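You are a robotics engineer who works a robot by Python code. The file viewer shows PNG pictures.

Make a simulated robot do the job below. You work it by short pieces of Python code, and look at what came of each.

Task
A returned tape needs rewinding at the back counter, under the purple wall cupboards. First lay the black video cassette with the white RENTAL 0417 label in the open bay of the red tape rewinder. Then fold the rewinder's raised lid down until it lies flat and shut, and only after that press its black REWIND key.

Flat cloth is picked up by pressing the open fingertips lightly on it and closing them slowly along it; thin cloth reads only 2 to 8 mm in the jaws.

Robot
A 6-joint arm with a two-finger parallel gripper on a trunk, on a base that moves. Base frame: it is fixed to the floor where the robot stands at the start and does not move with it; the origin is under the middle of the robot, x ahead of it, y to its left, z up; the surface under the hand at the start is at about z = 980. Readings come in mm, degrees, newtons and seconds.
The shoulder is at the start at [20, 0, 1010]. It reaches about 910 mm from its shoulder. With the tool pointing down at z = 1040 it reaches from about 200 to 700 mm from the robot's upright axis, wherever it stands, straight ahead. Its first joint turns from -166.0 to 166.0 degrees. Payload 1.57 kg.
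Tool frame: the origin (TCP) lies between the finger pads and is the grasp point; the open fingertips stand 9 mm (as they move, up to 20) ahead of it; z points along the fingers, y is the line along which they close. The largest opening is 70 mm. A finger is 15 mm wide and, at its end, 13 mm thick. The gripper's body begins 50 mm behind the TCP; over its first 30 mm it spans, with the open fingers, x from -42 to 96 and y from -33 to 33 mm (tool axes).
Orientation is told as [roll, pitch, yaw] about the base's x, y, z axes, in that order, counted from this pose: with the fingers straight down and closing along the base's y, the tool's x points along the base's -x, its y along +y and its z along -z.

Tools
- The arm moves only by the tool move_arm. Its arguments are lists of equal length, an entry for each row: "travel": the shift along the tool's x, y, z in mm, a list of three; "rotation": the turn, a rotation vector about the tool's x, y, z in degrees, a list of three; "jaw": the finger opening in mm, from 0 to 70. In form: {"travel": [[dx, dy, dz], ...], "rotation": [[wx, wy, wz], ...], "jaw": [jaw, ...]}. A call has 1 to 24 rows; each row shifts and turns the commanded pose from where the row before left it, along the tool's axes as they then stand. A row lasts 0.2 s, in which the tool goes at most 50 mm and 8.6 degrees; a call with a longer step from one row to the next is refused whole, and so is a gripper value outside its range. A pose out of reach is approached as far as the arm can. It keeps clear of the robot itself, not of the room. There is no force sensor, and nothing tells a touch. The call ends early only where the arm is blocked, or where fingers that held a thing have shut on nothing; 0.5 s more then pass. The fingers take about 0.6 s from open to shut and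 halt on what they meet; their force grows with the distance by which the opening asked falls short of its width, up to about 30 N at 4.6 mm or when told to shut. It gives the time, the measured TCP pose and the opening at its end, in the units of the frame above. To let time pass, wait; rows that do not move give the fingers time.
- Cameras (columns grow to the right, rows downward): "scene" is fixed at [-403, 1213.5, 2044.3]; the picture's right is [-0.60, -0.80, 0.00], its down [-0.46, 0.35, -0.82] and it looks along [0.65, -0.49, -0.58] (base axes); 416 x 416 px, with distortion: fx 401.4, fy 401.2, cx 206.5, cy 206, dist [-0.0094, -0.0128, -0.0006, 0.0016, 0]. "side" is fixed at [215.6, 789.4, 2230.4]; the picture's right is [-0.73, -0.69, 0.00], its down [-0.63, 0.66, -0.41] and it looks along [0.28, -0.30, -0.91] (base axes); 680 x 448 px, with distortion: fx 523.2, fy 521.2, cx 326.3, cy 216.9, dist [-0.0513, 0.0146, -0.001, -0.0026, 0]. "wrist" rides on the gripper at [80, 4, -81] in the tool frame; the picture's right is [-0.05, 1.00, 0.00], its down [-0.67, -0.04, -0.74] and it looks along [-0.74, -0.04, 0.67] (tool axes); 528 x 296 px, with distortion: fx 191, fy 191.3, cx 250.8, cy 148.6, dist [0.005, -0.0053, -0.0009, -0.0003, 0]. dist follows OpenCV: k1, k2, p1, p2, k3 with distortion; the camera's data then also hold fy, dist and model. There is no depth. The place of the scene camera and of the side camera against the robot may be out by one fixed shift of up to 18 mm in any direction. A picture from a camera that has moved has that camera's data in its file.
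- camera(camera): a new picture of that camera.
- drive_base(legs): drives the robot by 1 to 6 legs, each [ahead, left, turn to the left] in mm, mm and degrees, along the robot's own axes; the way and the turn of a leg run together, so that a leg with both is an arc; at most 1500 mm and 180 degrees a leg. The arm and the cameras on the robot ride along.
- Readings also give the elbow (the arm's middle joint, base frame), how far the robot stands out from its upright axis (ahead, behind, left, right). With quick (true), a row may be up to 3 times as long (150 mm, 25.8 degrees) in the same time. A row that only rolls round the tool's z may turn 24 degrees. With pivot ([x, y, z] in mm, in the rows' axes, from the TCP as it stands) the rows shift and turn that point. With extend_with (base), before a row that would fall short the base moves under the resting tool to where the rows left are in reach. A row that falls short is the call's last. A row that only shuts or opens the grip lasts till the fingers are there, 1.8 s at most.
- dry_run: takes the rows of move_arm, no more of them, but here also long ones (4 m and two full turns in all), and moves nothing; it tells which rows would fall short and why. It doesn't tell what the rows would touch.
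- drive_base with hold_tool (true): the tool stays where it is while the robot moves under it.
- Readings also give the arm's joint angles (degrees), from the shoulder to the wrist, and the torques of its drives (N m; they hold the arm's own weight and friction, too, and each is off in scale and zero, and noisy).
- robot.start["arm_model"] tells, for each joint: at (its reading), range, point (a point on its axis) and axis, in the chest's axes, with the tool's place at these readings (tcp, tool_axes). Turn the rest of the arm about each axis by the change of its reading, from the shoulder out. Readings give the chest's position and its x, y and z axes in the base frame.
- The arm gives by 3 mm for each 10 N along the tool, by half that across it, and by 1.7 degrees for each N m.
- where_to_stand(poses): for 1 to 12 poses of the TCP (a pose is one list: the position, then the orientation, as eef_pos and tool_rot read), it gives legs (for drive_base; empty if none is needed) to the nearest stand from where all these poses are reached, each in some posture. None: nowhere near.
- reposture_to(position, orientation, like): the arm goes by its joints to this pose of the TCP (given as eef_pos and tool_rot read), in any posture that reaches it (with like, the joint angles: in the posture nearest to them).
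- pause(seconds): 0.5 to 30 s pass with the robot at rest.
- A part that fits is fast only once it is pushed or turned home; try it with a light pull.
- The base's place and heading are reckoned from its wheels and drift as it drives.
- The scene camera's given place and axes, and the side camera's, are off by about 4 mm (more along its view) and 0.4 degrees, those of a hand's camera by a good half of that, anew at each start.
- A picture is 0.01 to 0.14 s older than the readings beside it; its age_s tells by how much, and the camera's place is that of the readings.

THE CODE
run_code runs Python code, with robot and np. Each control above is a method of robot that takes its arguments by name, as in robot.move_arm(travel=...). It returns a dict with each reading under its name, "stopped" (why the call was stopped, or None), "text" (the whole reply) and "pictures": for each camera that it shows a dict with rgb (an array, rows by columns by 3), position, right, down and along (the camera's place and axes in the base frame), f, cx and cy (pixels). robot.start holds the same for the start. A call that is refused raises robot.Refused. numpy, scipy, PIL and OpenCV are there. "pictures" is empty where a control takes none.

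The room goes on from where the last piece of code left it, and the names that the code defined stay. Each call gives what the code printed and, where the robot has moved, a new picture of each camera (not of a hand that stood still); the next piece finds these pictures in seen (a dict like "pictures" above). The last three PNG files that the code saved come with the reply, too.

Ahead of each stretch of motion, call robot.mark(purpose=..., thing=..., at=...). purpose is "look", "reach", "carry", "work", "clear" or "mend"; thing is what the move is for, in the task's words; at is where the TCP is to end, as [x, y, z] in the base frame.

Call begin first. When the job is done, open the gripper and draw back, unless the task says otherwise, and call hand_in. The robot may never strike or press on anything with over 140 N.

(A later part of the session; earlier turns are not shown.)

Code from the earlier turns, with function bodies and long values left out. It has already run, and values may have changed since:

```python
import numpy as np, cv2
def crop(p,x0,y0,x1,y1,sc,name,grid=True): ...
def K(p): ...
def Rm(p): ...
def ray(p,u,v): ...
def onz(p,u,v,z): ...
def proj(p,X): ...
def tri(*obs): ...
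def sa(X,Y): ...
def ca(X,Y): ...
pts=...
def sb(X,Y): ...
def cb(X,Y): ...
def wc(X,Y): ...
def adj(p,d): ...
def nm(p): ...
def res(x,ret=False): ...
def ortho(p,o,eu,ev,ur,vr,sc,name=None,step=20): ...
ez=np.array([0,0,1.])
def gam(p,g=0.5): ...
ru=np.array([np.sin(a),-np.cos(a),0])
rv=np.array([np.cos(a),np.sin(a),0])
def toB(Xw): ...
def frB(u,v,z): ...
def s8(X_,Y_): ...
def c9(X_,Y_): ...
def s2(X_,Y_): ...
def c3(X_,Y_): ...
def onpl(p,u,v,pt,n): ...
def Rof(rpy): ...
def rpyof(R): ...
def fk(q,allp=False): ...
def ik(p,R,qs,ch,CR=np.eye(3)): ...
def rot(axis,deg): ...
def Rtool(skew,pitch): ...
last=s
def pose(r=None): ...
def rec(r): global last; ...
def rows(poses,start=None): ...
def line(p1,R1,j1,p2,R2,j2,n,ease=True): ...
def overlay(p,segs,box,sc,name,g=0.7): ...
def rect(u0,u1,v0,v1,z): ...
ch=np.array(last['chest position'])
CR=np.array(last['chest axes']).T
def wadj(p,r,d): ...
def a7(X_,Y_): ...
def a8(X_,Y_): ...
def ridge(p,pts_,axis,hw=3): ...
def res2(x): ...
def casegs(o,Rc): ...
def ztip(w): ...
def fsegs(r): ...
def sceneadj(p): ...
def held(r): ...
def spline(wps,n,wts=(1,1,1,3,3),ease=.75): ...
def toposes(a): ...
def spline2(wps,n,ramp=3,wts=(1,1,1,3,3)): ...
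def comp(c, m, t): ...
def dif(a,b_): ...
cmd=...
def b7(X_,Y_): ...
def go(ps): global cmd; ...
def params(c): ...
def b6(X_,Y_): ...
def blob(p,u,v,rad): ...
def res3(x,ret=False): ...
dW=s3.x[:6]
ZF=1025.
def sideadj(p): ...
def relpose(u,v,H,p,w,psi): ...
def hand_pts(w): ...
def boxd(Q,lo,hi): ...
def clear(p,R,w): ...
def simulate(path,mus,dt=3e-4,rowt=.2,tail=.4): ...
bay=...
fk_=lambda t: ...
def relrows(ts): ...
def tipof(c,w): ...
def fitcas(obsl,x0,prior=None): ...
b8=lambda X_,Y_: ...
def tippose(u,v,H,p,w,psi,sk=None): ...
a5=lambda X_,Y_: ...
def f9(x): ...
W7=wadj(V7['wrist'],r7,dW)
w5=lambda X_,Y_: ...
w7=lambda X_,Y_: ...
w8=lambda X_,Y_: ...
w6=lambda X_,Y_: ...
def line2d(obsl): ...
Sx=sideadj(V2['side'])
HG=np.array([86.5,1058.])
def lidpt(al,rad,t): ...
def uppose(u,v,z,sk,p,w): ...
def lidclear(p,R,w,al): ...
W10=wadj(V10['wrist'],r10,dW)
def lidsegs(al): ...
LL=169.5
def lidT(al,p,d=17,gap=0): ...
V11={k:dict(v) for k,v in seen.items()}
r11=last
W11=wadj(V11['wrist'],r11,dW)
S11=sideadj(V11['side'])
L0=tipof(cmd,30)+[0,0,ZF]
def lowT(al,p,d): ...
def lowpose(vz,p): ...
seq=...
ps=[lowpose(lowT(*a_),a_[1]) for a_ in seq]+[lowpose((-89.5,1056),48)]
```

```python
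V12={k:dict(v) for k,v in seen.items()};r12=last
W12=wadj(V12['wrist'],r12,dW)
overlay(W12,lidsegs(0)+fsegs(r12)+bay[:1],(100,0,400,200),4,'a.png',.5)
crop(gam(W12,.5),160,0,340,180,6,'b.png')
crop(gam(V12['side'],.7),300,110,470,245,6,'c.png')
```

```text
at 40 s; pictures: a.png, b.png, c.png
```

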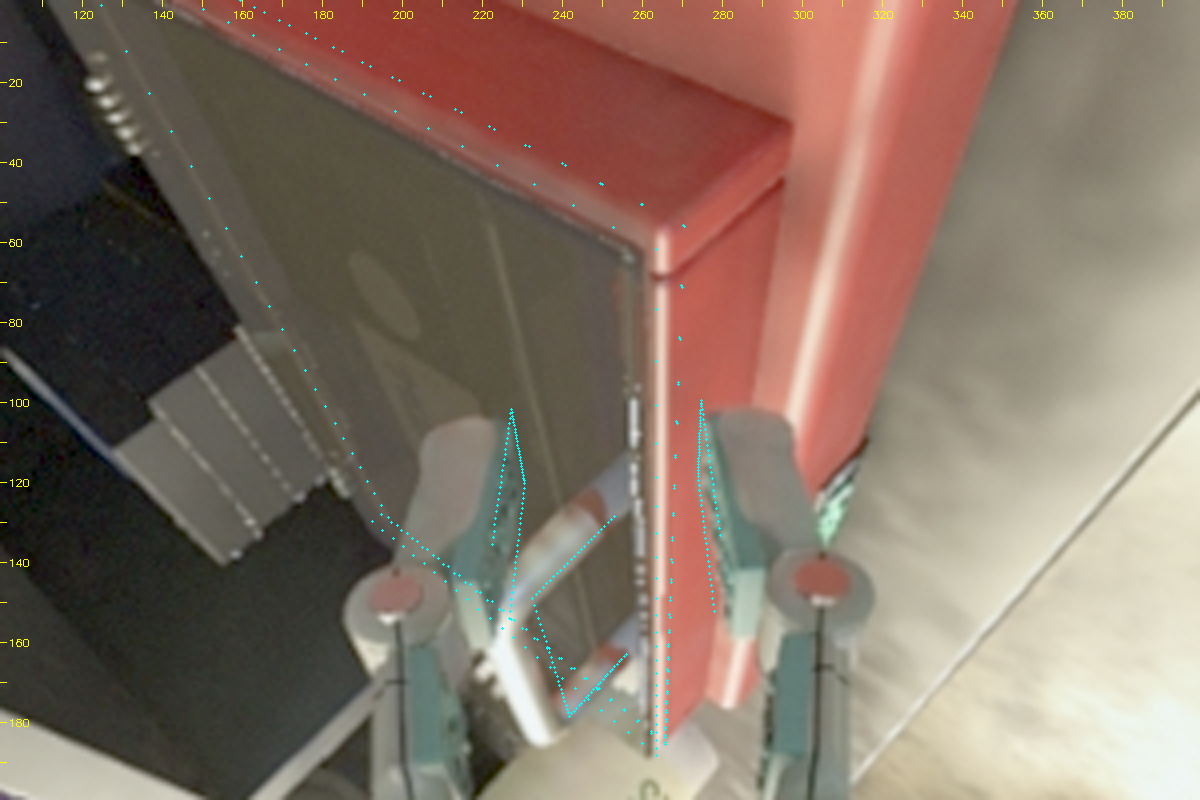

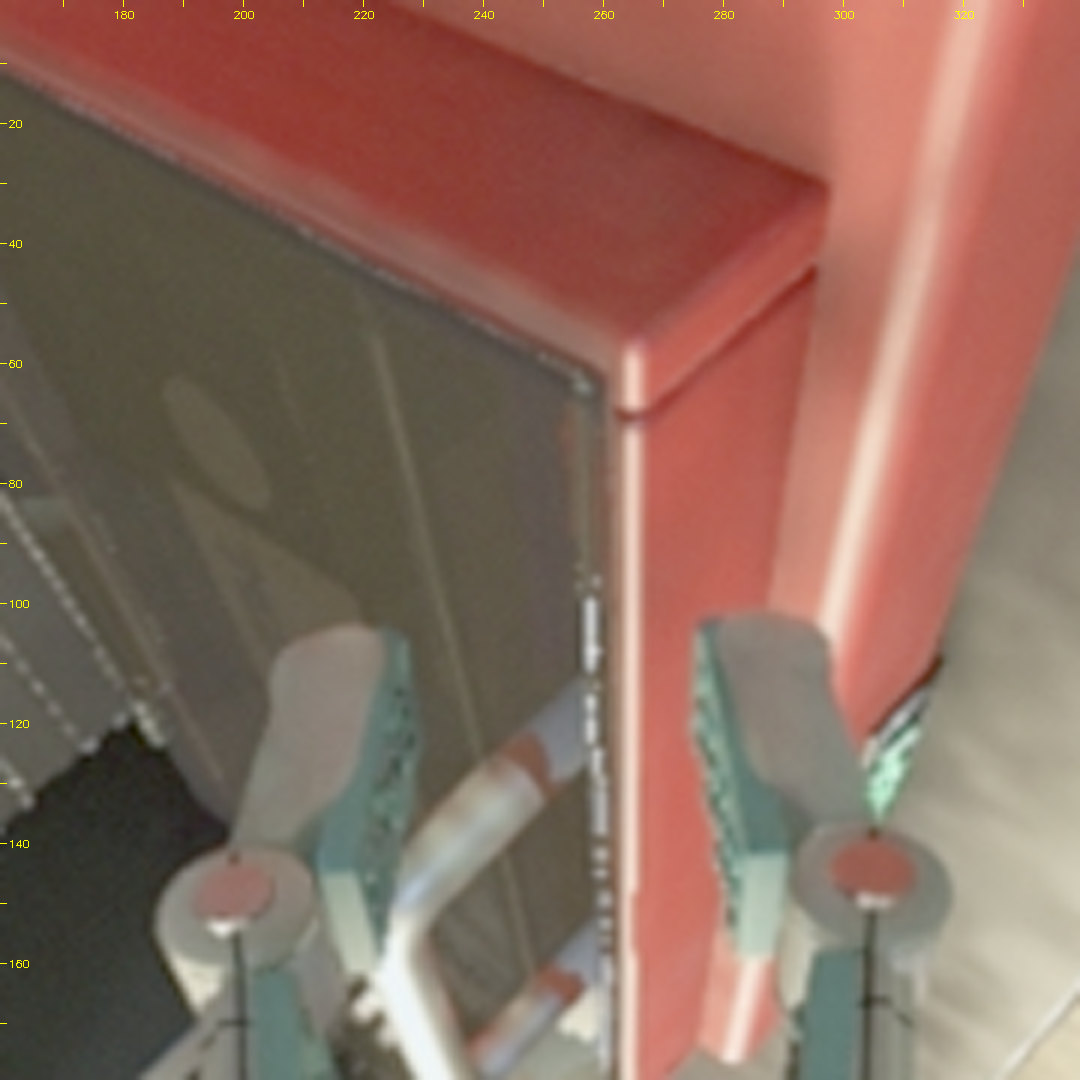

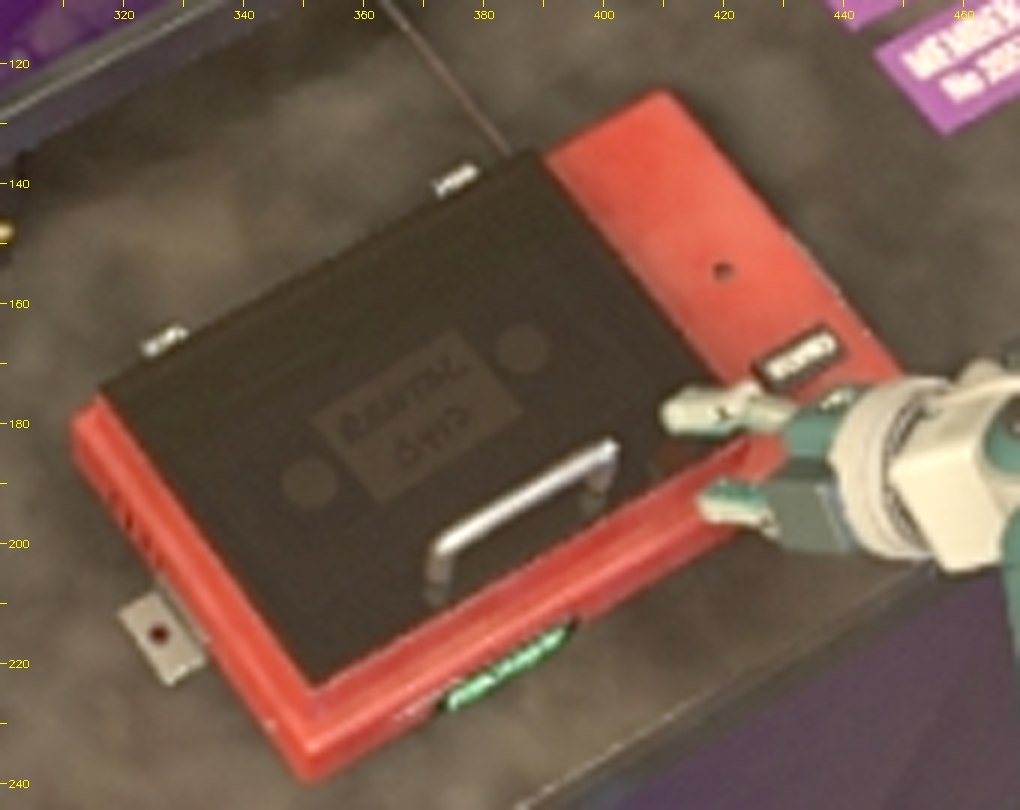

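```python
q_=dict(W12);q_['rgb']=gam(W12,.5)
ortho(q_,frB(112.6,0,0),rv,ez,(-95,95),(1015,1075),6,'a.png',10)
for uv in((0,68),(150,150),(300,222),(450,296),(590,370)): print(toB(onpl(W12,160+uv[0]/6-.5,uv[1]/6-.5,frB(112.6,0,0),ru)))
for uv in((400,3),(600,88),(825,183)): print('foot',toB(onpl(W12,160+uv[0]/6-.5,uv[1]/6-.5,frB(112.6,0,0),ru)))
# key corner from the earlier wrist picture
for z in(1025,1029,1031,1033): print(z,toB(onz(W7,400+320/8-.5,82/8-.5,z)),toB(onz(Sx,*pts['key'][0][1:],z)))
print('key foot',toB(onz(W7,400+490/8-.5,0,1025)))
```

```text
[ 112.6    2.1 1062.7]
[ 112.6  -23.7 1062.7]
[ 112.6  -44.8 1061.7]
[ 112.6  -63.8 1061. ]
[ 112.6  -80.  1060.9]
foot [ 112.6  -25.2 1028.4]
foot [ 112.6  -53.8 1028.5]
foot [ 112.6  -80.9 1028.4]
1025 [ 138.3  -59.5 1025. ] [ 165.4  -51.2 1025. ]
1029 [ 140.7  -61.  1029. ] [ 163.5  -52.6 1029. ]
1031 [ 141.9  -61.7 1031. ] [ 162.5  -53.3 1031. ]
1033 [ 143.1  -62.5 1033. ] [ 161.5  -54.  1033. ]
key foot [ 142.5  -62.2 1025. ]
at 40 s; pictures: a.png
```

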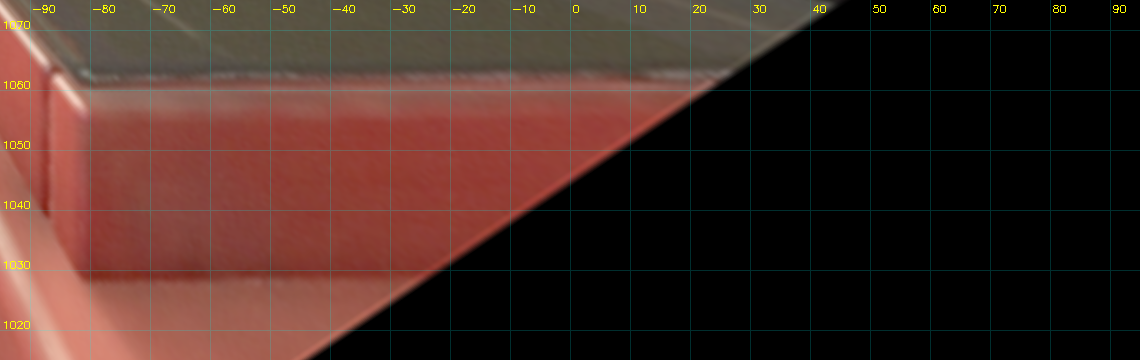

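```python
KP=np.array([5.,7.,20.])
def keypose(u,v,z,sk=14,p=70,w=0):
    R=Rtool(sk,p);return frB(u,v,z)-R@KP,R,w
k0=toB(cmd[0]+cmd[1]@KP);print(k0)
pa=spline2([[*k0,14,48,30],[97,-87,1076,14,52,24],[135,-72,1080,14,63,0],[160,-55,1066,14,69,0],[163,-53,1048,14,70,0]],7,ramp=2)
ps=[keypose(*a_[:5],a_[5] if a_[5]>13 else 0) for a_ in pa]
q=np.array(last['joint angles'])
for p,R,w in ps:
    q,e=ik(p,R,q,ch,CR);print(toB(p),round(w),q,lidclear(p,R,w,0))
robot.mark(purpose='reach',thing='black REWIND key',at=keypose(163,-53,1033)[0].tolist())
r=go(ps)
```

```text
[  83.3  -83.3 1061. ]
[  88.1  -93.6 1088.4] 28 [  55.8   11.1    0.   105.8 -130.7  -52.    15.8] [  8.8  32.2 206.4  42.   12.9]
[  98.7  -93.9 1097. ] 23 [  56.2   12.2    0.   101.9 -135.8  -55.1   21. ] [ 15.4  42.7 205.4  48.7  21.1]
[ 117.9  -85.7 1100.4] 0 [  56.    16.2    0.    94.2 -143.2  -60.2   28.5] [ 17.6  61.8 193.6  50.1  23.2]
[ 137.3  -73.6 1101.4] 0 [  55.6   21.1    0.    85.6 -149.3  -65.8   34.7] [ 23.6  81.3 179.2  54.2  28.9]
[ 156.8  -58.5 1092.2] 0 [  55.2   26.9    0.    77.3 -153.6  -70.5   38.9] [ 33.7 100.8 166.5  59.5  36.5]
[ 162.1  -54.2 1079.7] 0 [  55.1   28.9    0.    75.9 -154.8  -70.8   39.6] [ 37.1 100.1 165.5  59.8  30.5]
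[ 163.   -53.5 1069.8] 0 [  55.    29.5    0.    76.5 -154.8  -69.9   39.2] [ 37.9  97.8 167.9  59.3  20.6]
t 41.9 stopped None B [ 164.   -52.9 1069.4] rot [-20.7, -13.3, 80.6] w 0.0 q [55.1, 29.5, 0.0, 76.2, -154.7, -70.2, 39.1] tq [0.5, -20.51, -0.16, -8.56, 0.59, 0.22, -0.17]
meas-cmd (array([ 1. ,  0.6, -0.4]), [0.12, 0.17, 0.09])
at 42 s; pictures: scene, wrist, side
```

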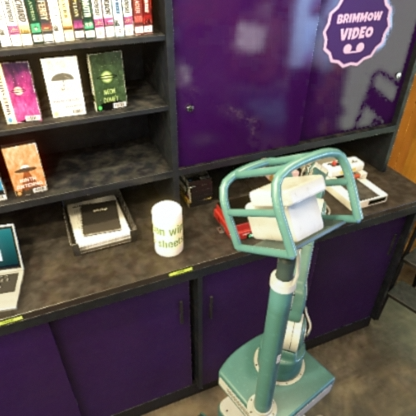

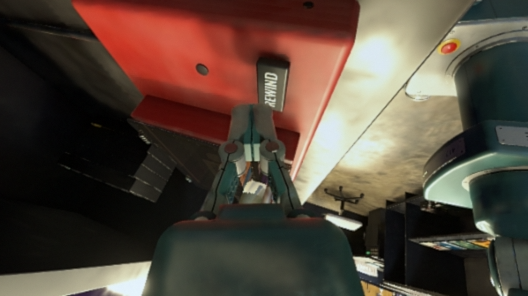

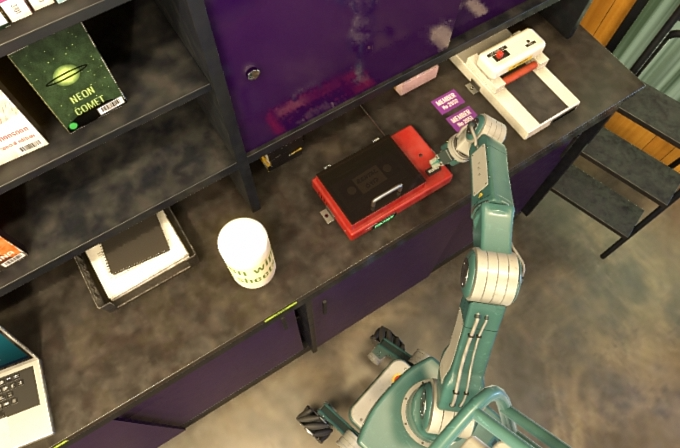

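```python
V13={k:dict(v) for k,v in seen.items()};r13=last
W13=wadj(V13['wrist'],r13,dW);pp,R=pose()
overlay(W13,[rect(142,182,-62.5,-43.5,1032),rect(142,182,-62.5,-43.5,1025),[pp+R@KP],[frB(163,-53,1032)],rect(-112.6,112.6,-82.5,82.5,1025)],(190,30,340,170),7,'a.png',.5)
crop(gam(W13,.5),190,30,340,170,7,'b.png')
```

```text
at 42 s; pictures: a.png, b.png
```

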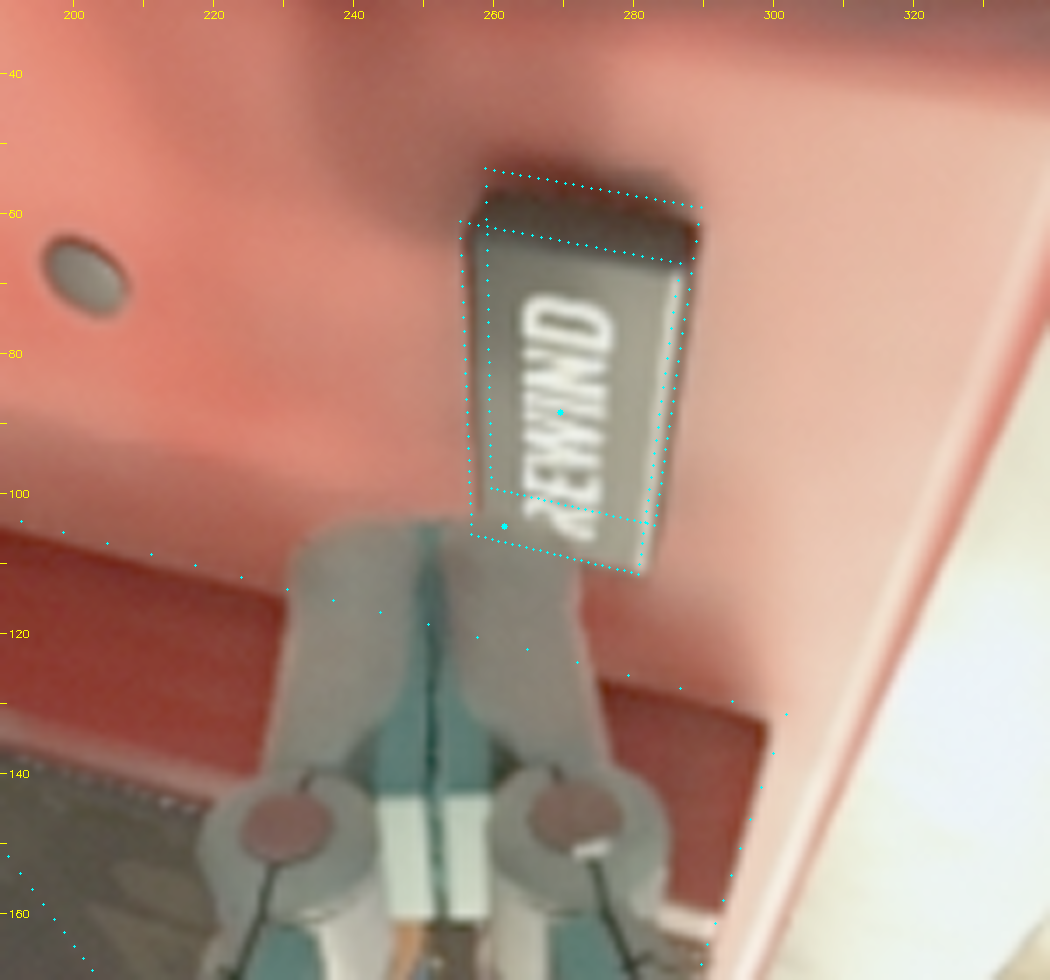

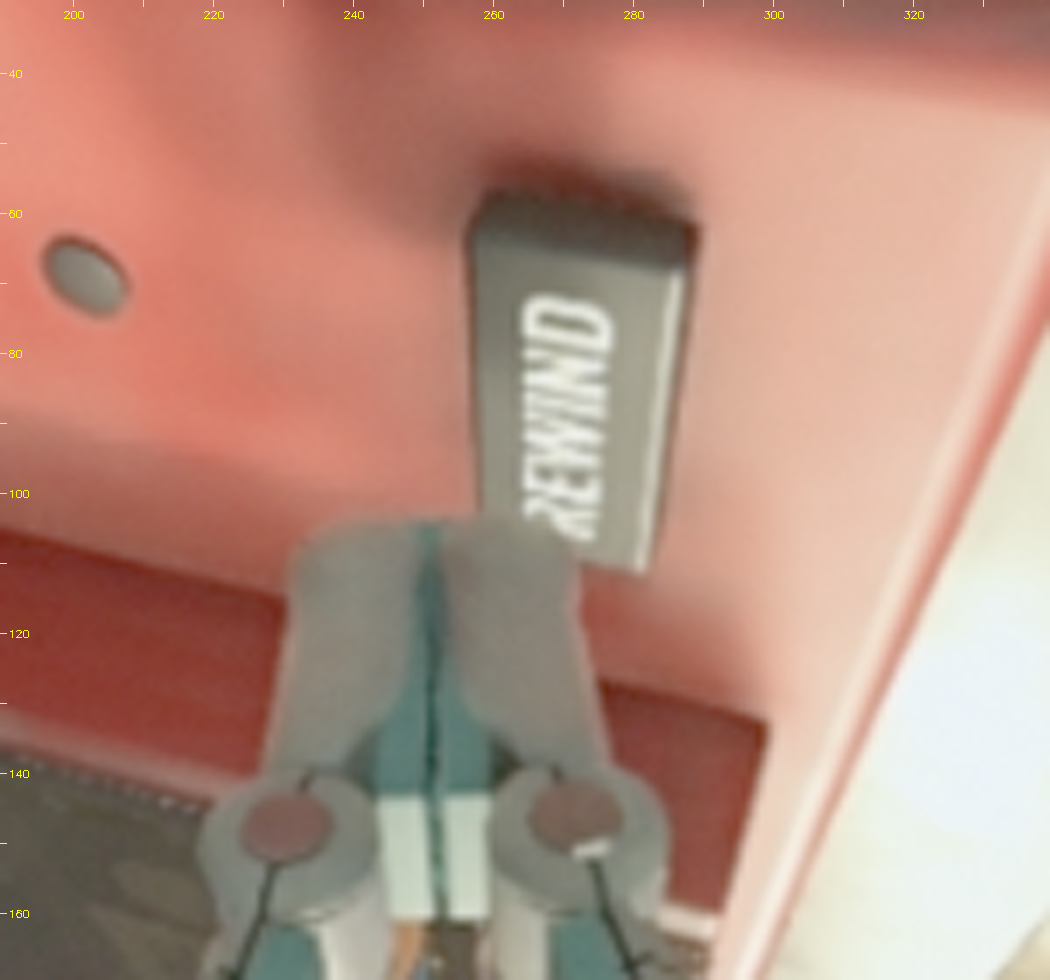

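```python
robot.mark(purpose='work',thing='black REWIND key',at=keypose(161,-53,1025)[0].tolist())
r=go([keypose(u,-53,z) for u,z in((162,1040),(161,1033),(161,1028),(161,1025))])
pw=robot.camera(camera='wrist')['pictures']['wrist']
overlay(wadj(pw,r,dW),[rect(142,182,-62.5,-43.5,1032),rect(142,182,-62.5,-43.5,1025)],(160,40,340,180),6,'a.png',.6)
crop(robot.camera(camera='side')['pictures']['side'],300,110,470,245,6,'b.png')
```

```text
t 42.9 stopped None B [ 161.7  -52.2 1049.9] rot [-20.7, -13.1, 80.6] w 0.0 q [54.9, 29.9, 0.0, 78.9, -154.1, -67.3, 37.8] tq [0.73, -15.55, -0.08, -6.34, 0.1, 0.38, -0.2]
meas-cmd (array([0.7, 1.2, 3.1]), [0.14, -0.03, 0.09])
at 43 s; pictures: scene, wrist, side, a.png, b.png
```

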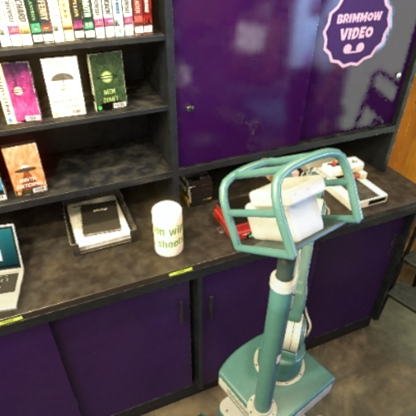

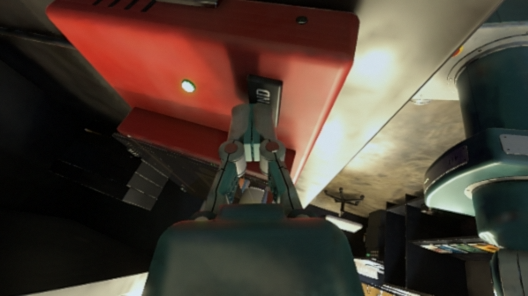

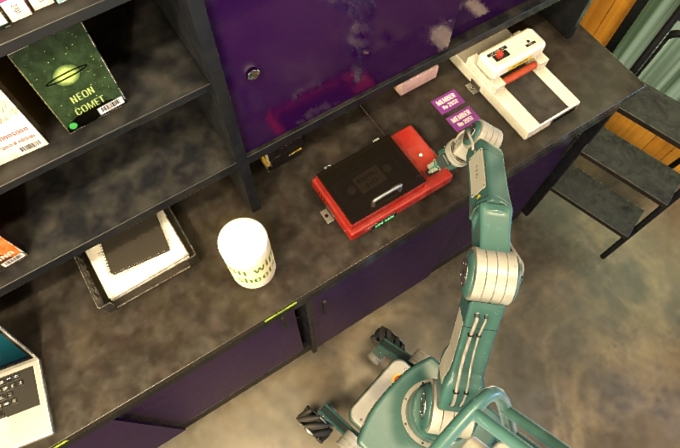

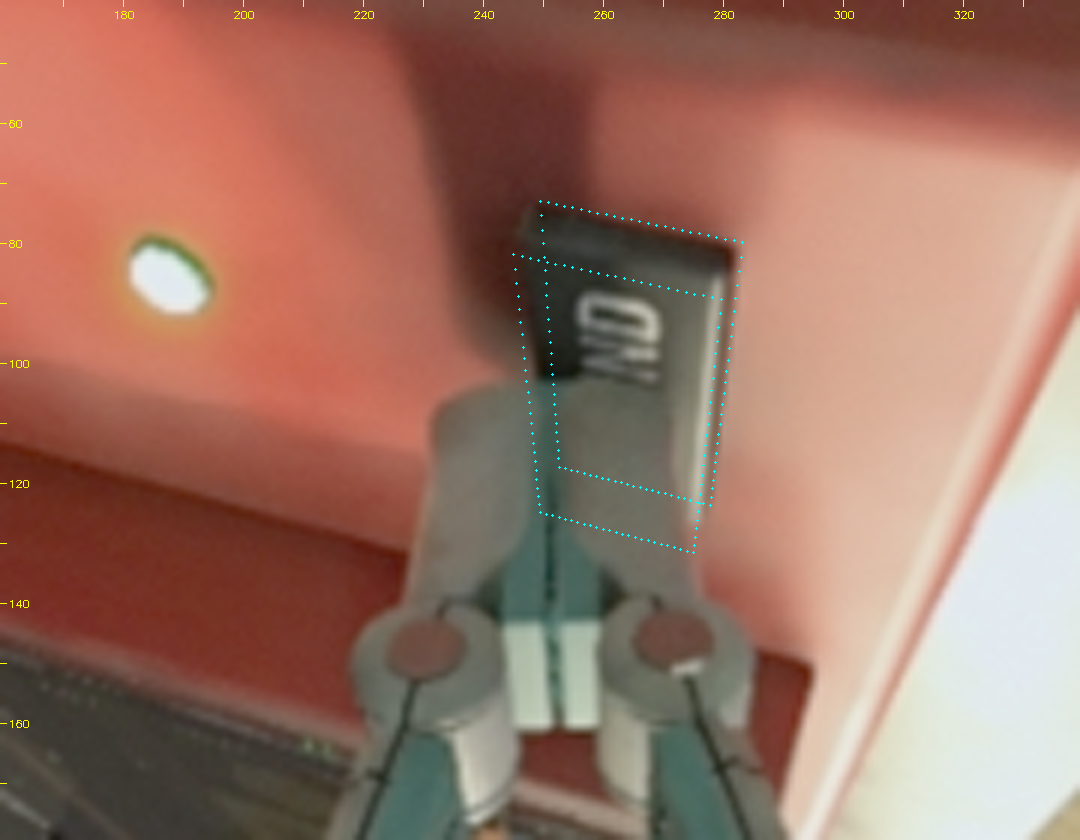

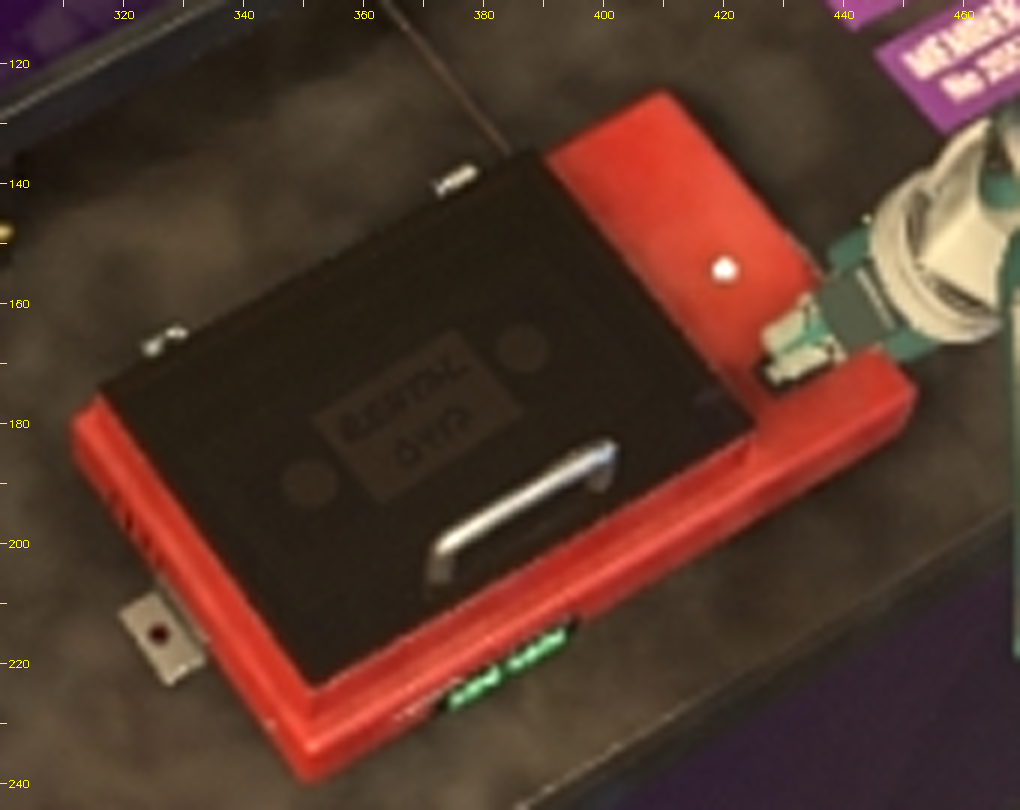

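```python
wp=[(161,-54,1036,0),(161,-59,1056,0),(160,-76,1082,25),(158,-104,1104,50),(155,-138,1118,70),(152,-168,1126,70),(150,-185,1130,70)]
ps=[keypose(u,v,z,14,70,w) for u,v,z,w in wp]
print([lidclear(p,R,w,0).min().round() for p,R,w in ps])
robot.mark(purpose='clear',thing='red tape rewinder',at=ps[-1][0].tolist())
r=go(ps)
pw=robot.camera(camera='wrist')['pictures']['wrist']
q_=wadj(pw,r,dW);q_['rgb']=gam(pw,.6)
ortho(q_,frB(0,-96,0),ru,ez,(-130,210),(970,1130),3,'a.png',50)
crop(gam(robot.camera(camera='side')['pictures']['side'],.7),300,110,470,245,6,'b.png')
```

```text
[np.float64(9.0), np.float64(29.0), np.float64(42.0), np.float64(69.0), np.float64(93.0), np.float64(109.0), np.float64(119.0)]
t 44.7 stopped None B [ 149.9 -186.7 1151.3] rot [-20.7, -13.2, 80.5] w 69.9 q [64.6, 10.6, 0.0, 90.5, -155.1, -78.2, 32.5] tq [-0.18, -13.51, -0.33, -8.98, 0.48, -0.02, -0.11]
meas-cmd (array([-0.1, -1.2, -0.5]), [0.13, 0.07, -0.01])
at 45 s; pictures: scene, wrist, side, a.png, b.png
```

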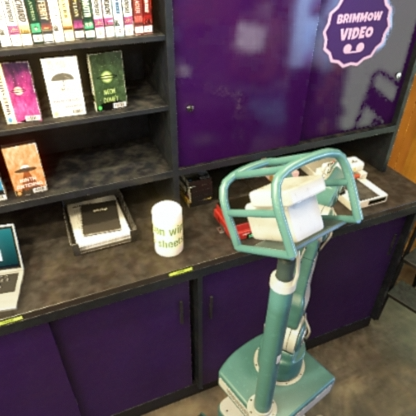

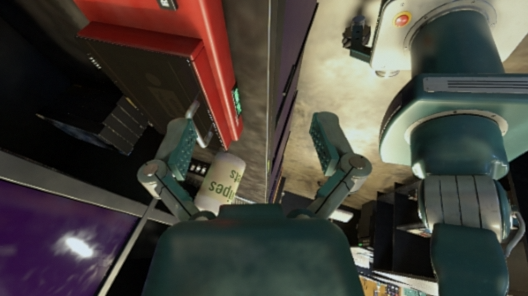

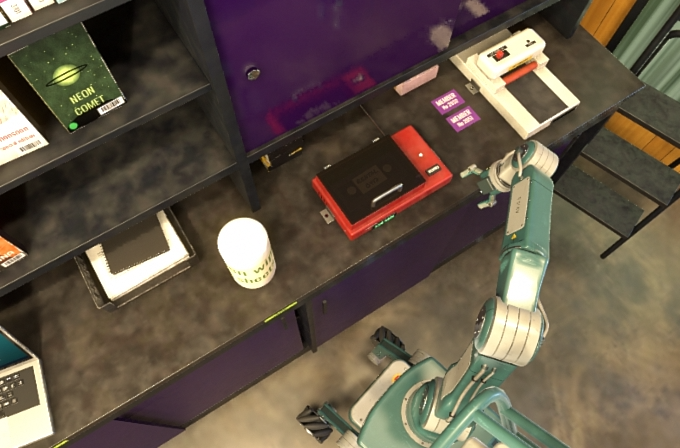

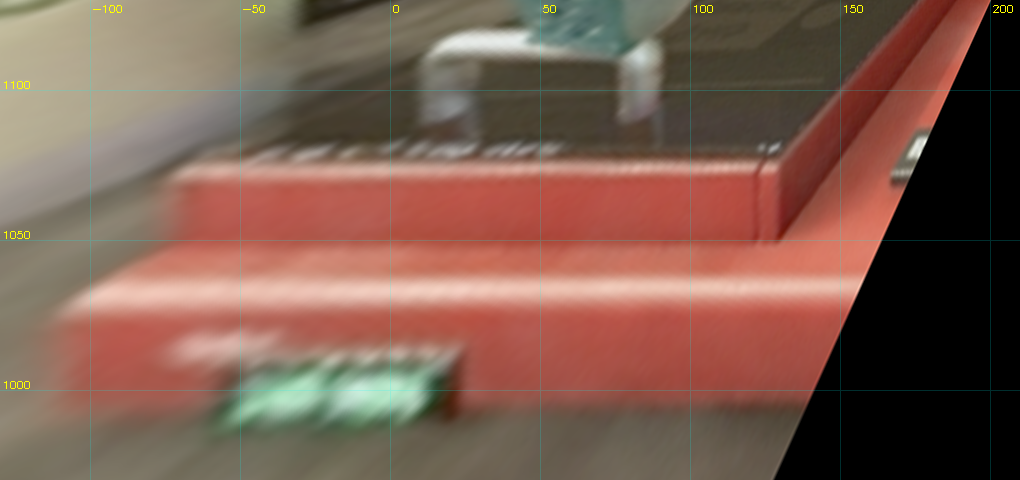

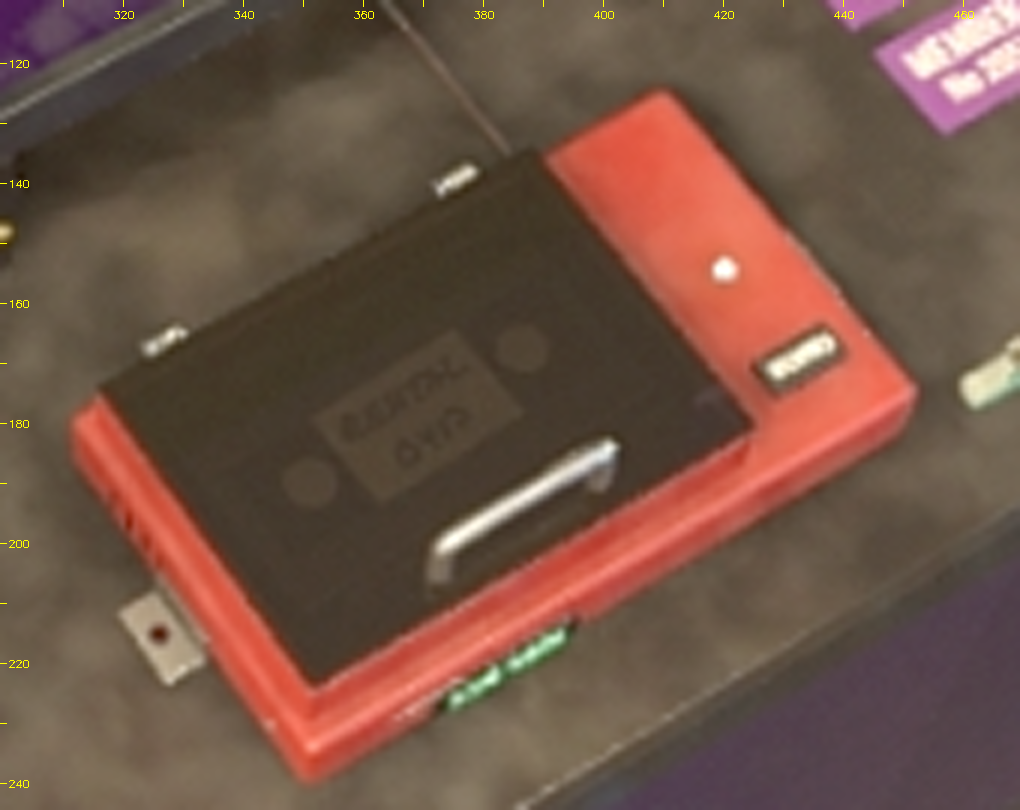

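Request:
hand_in()

```text
Handed in.
```

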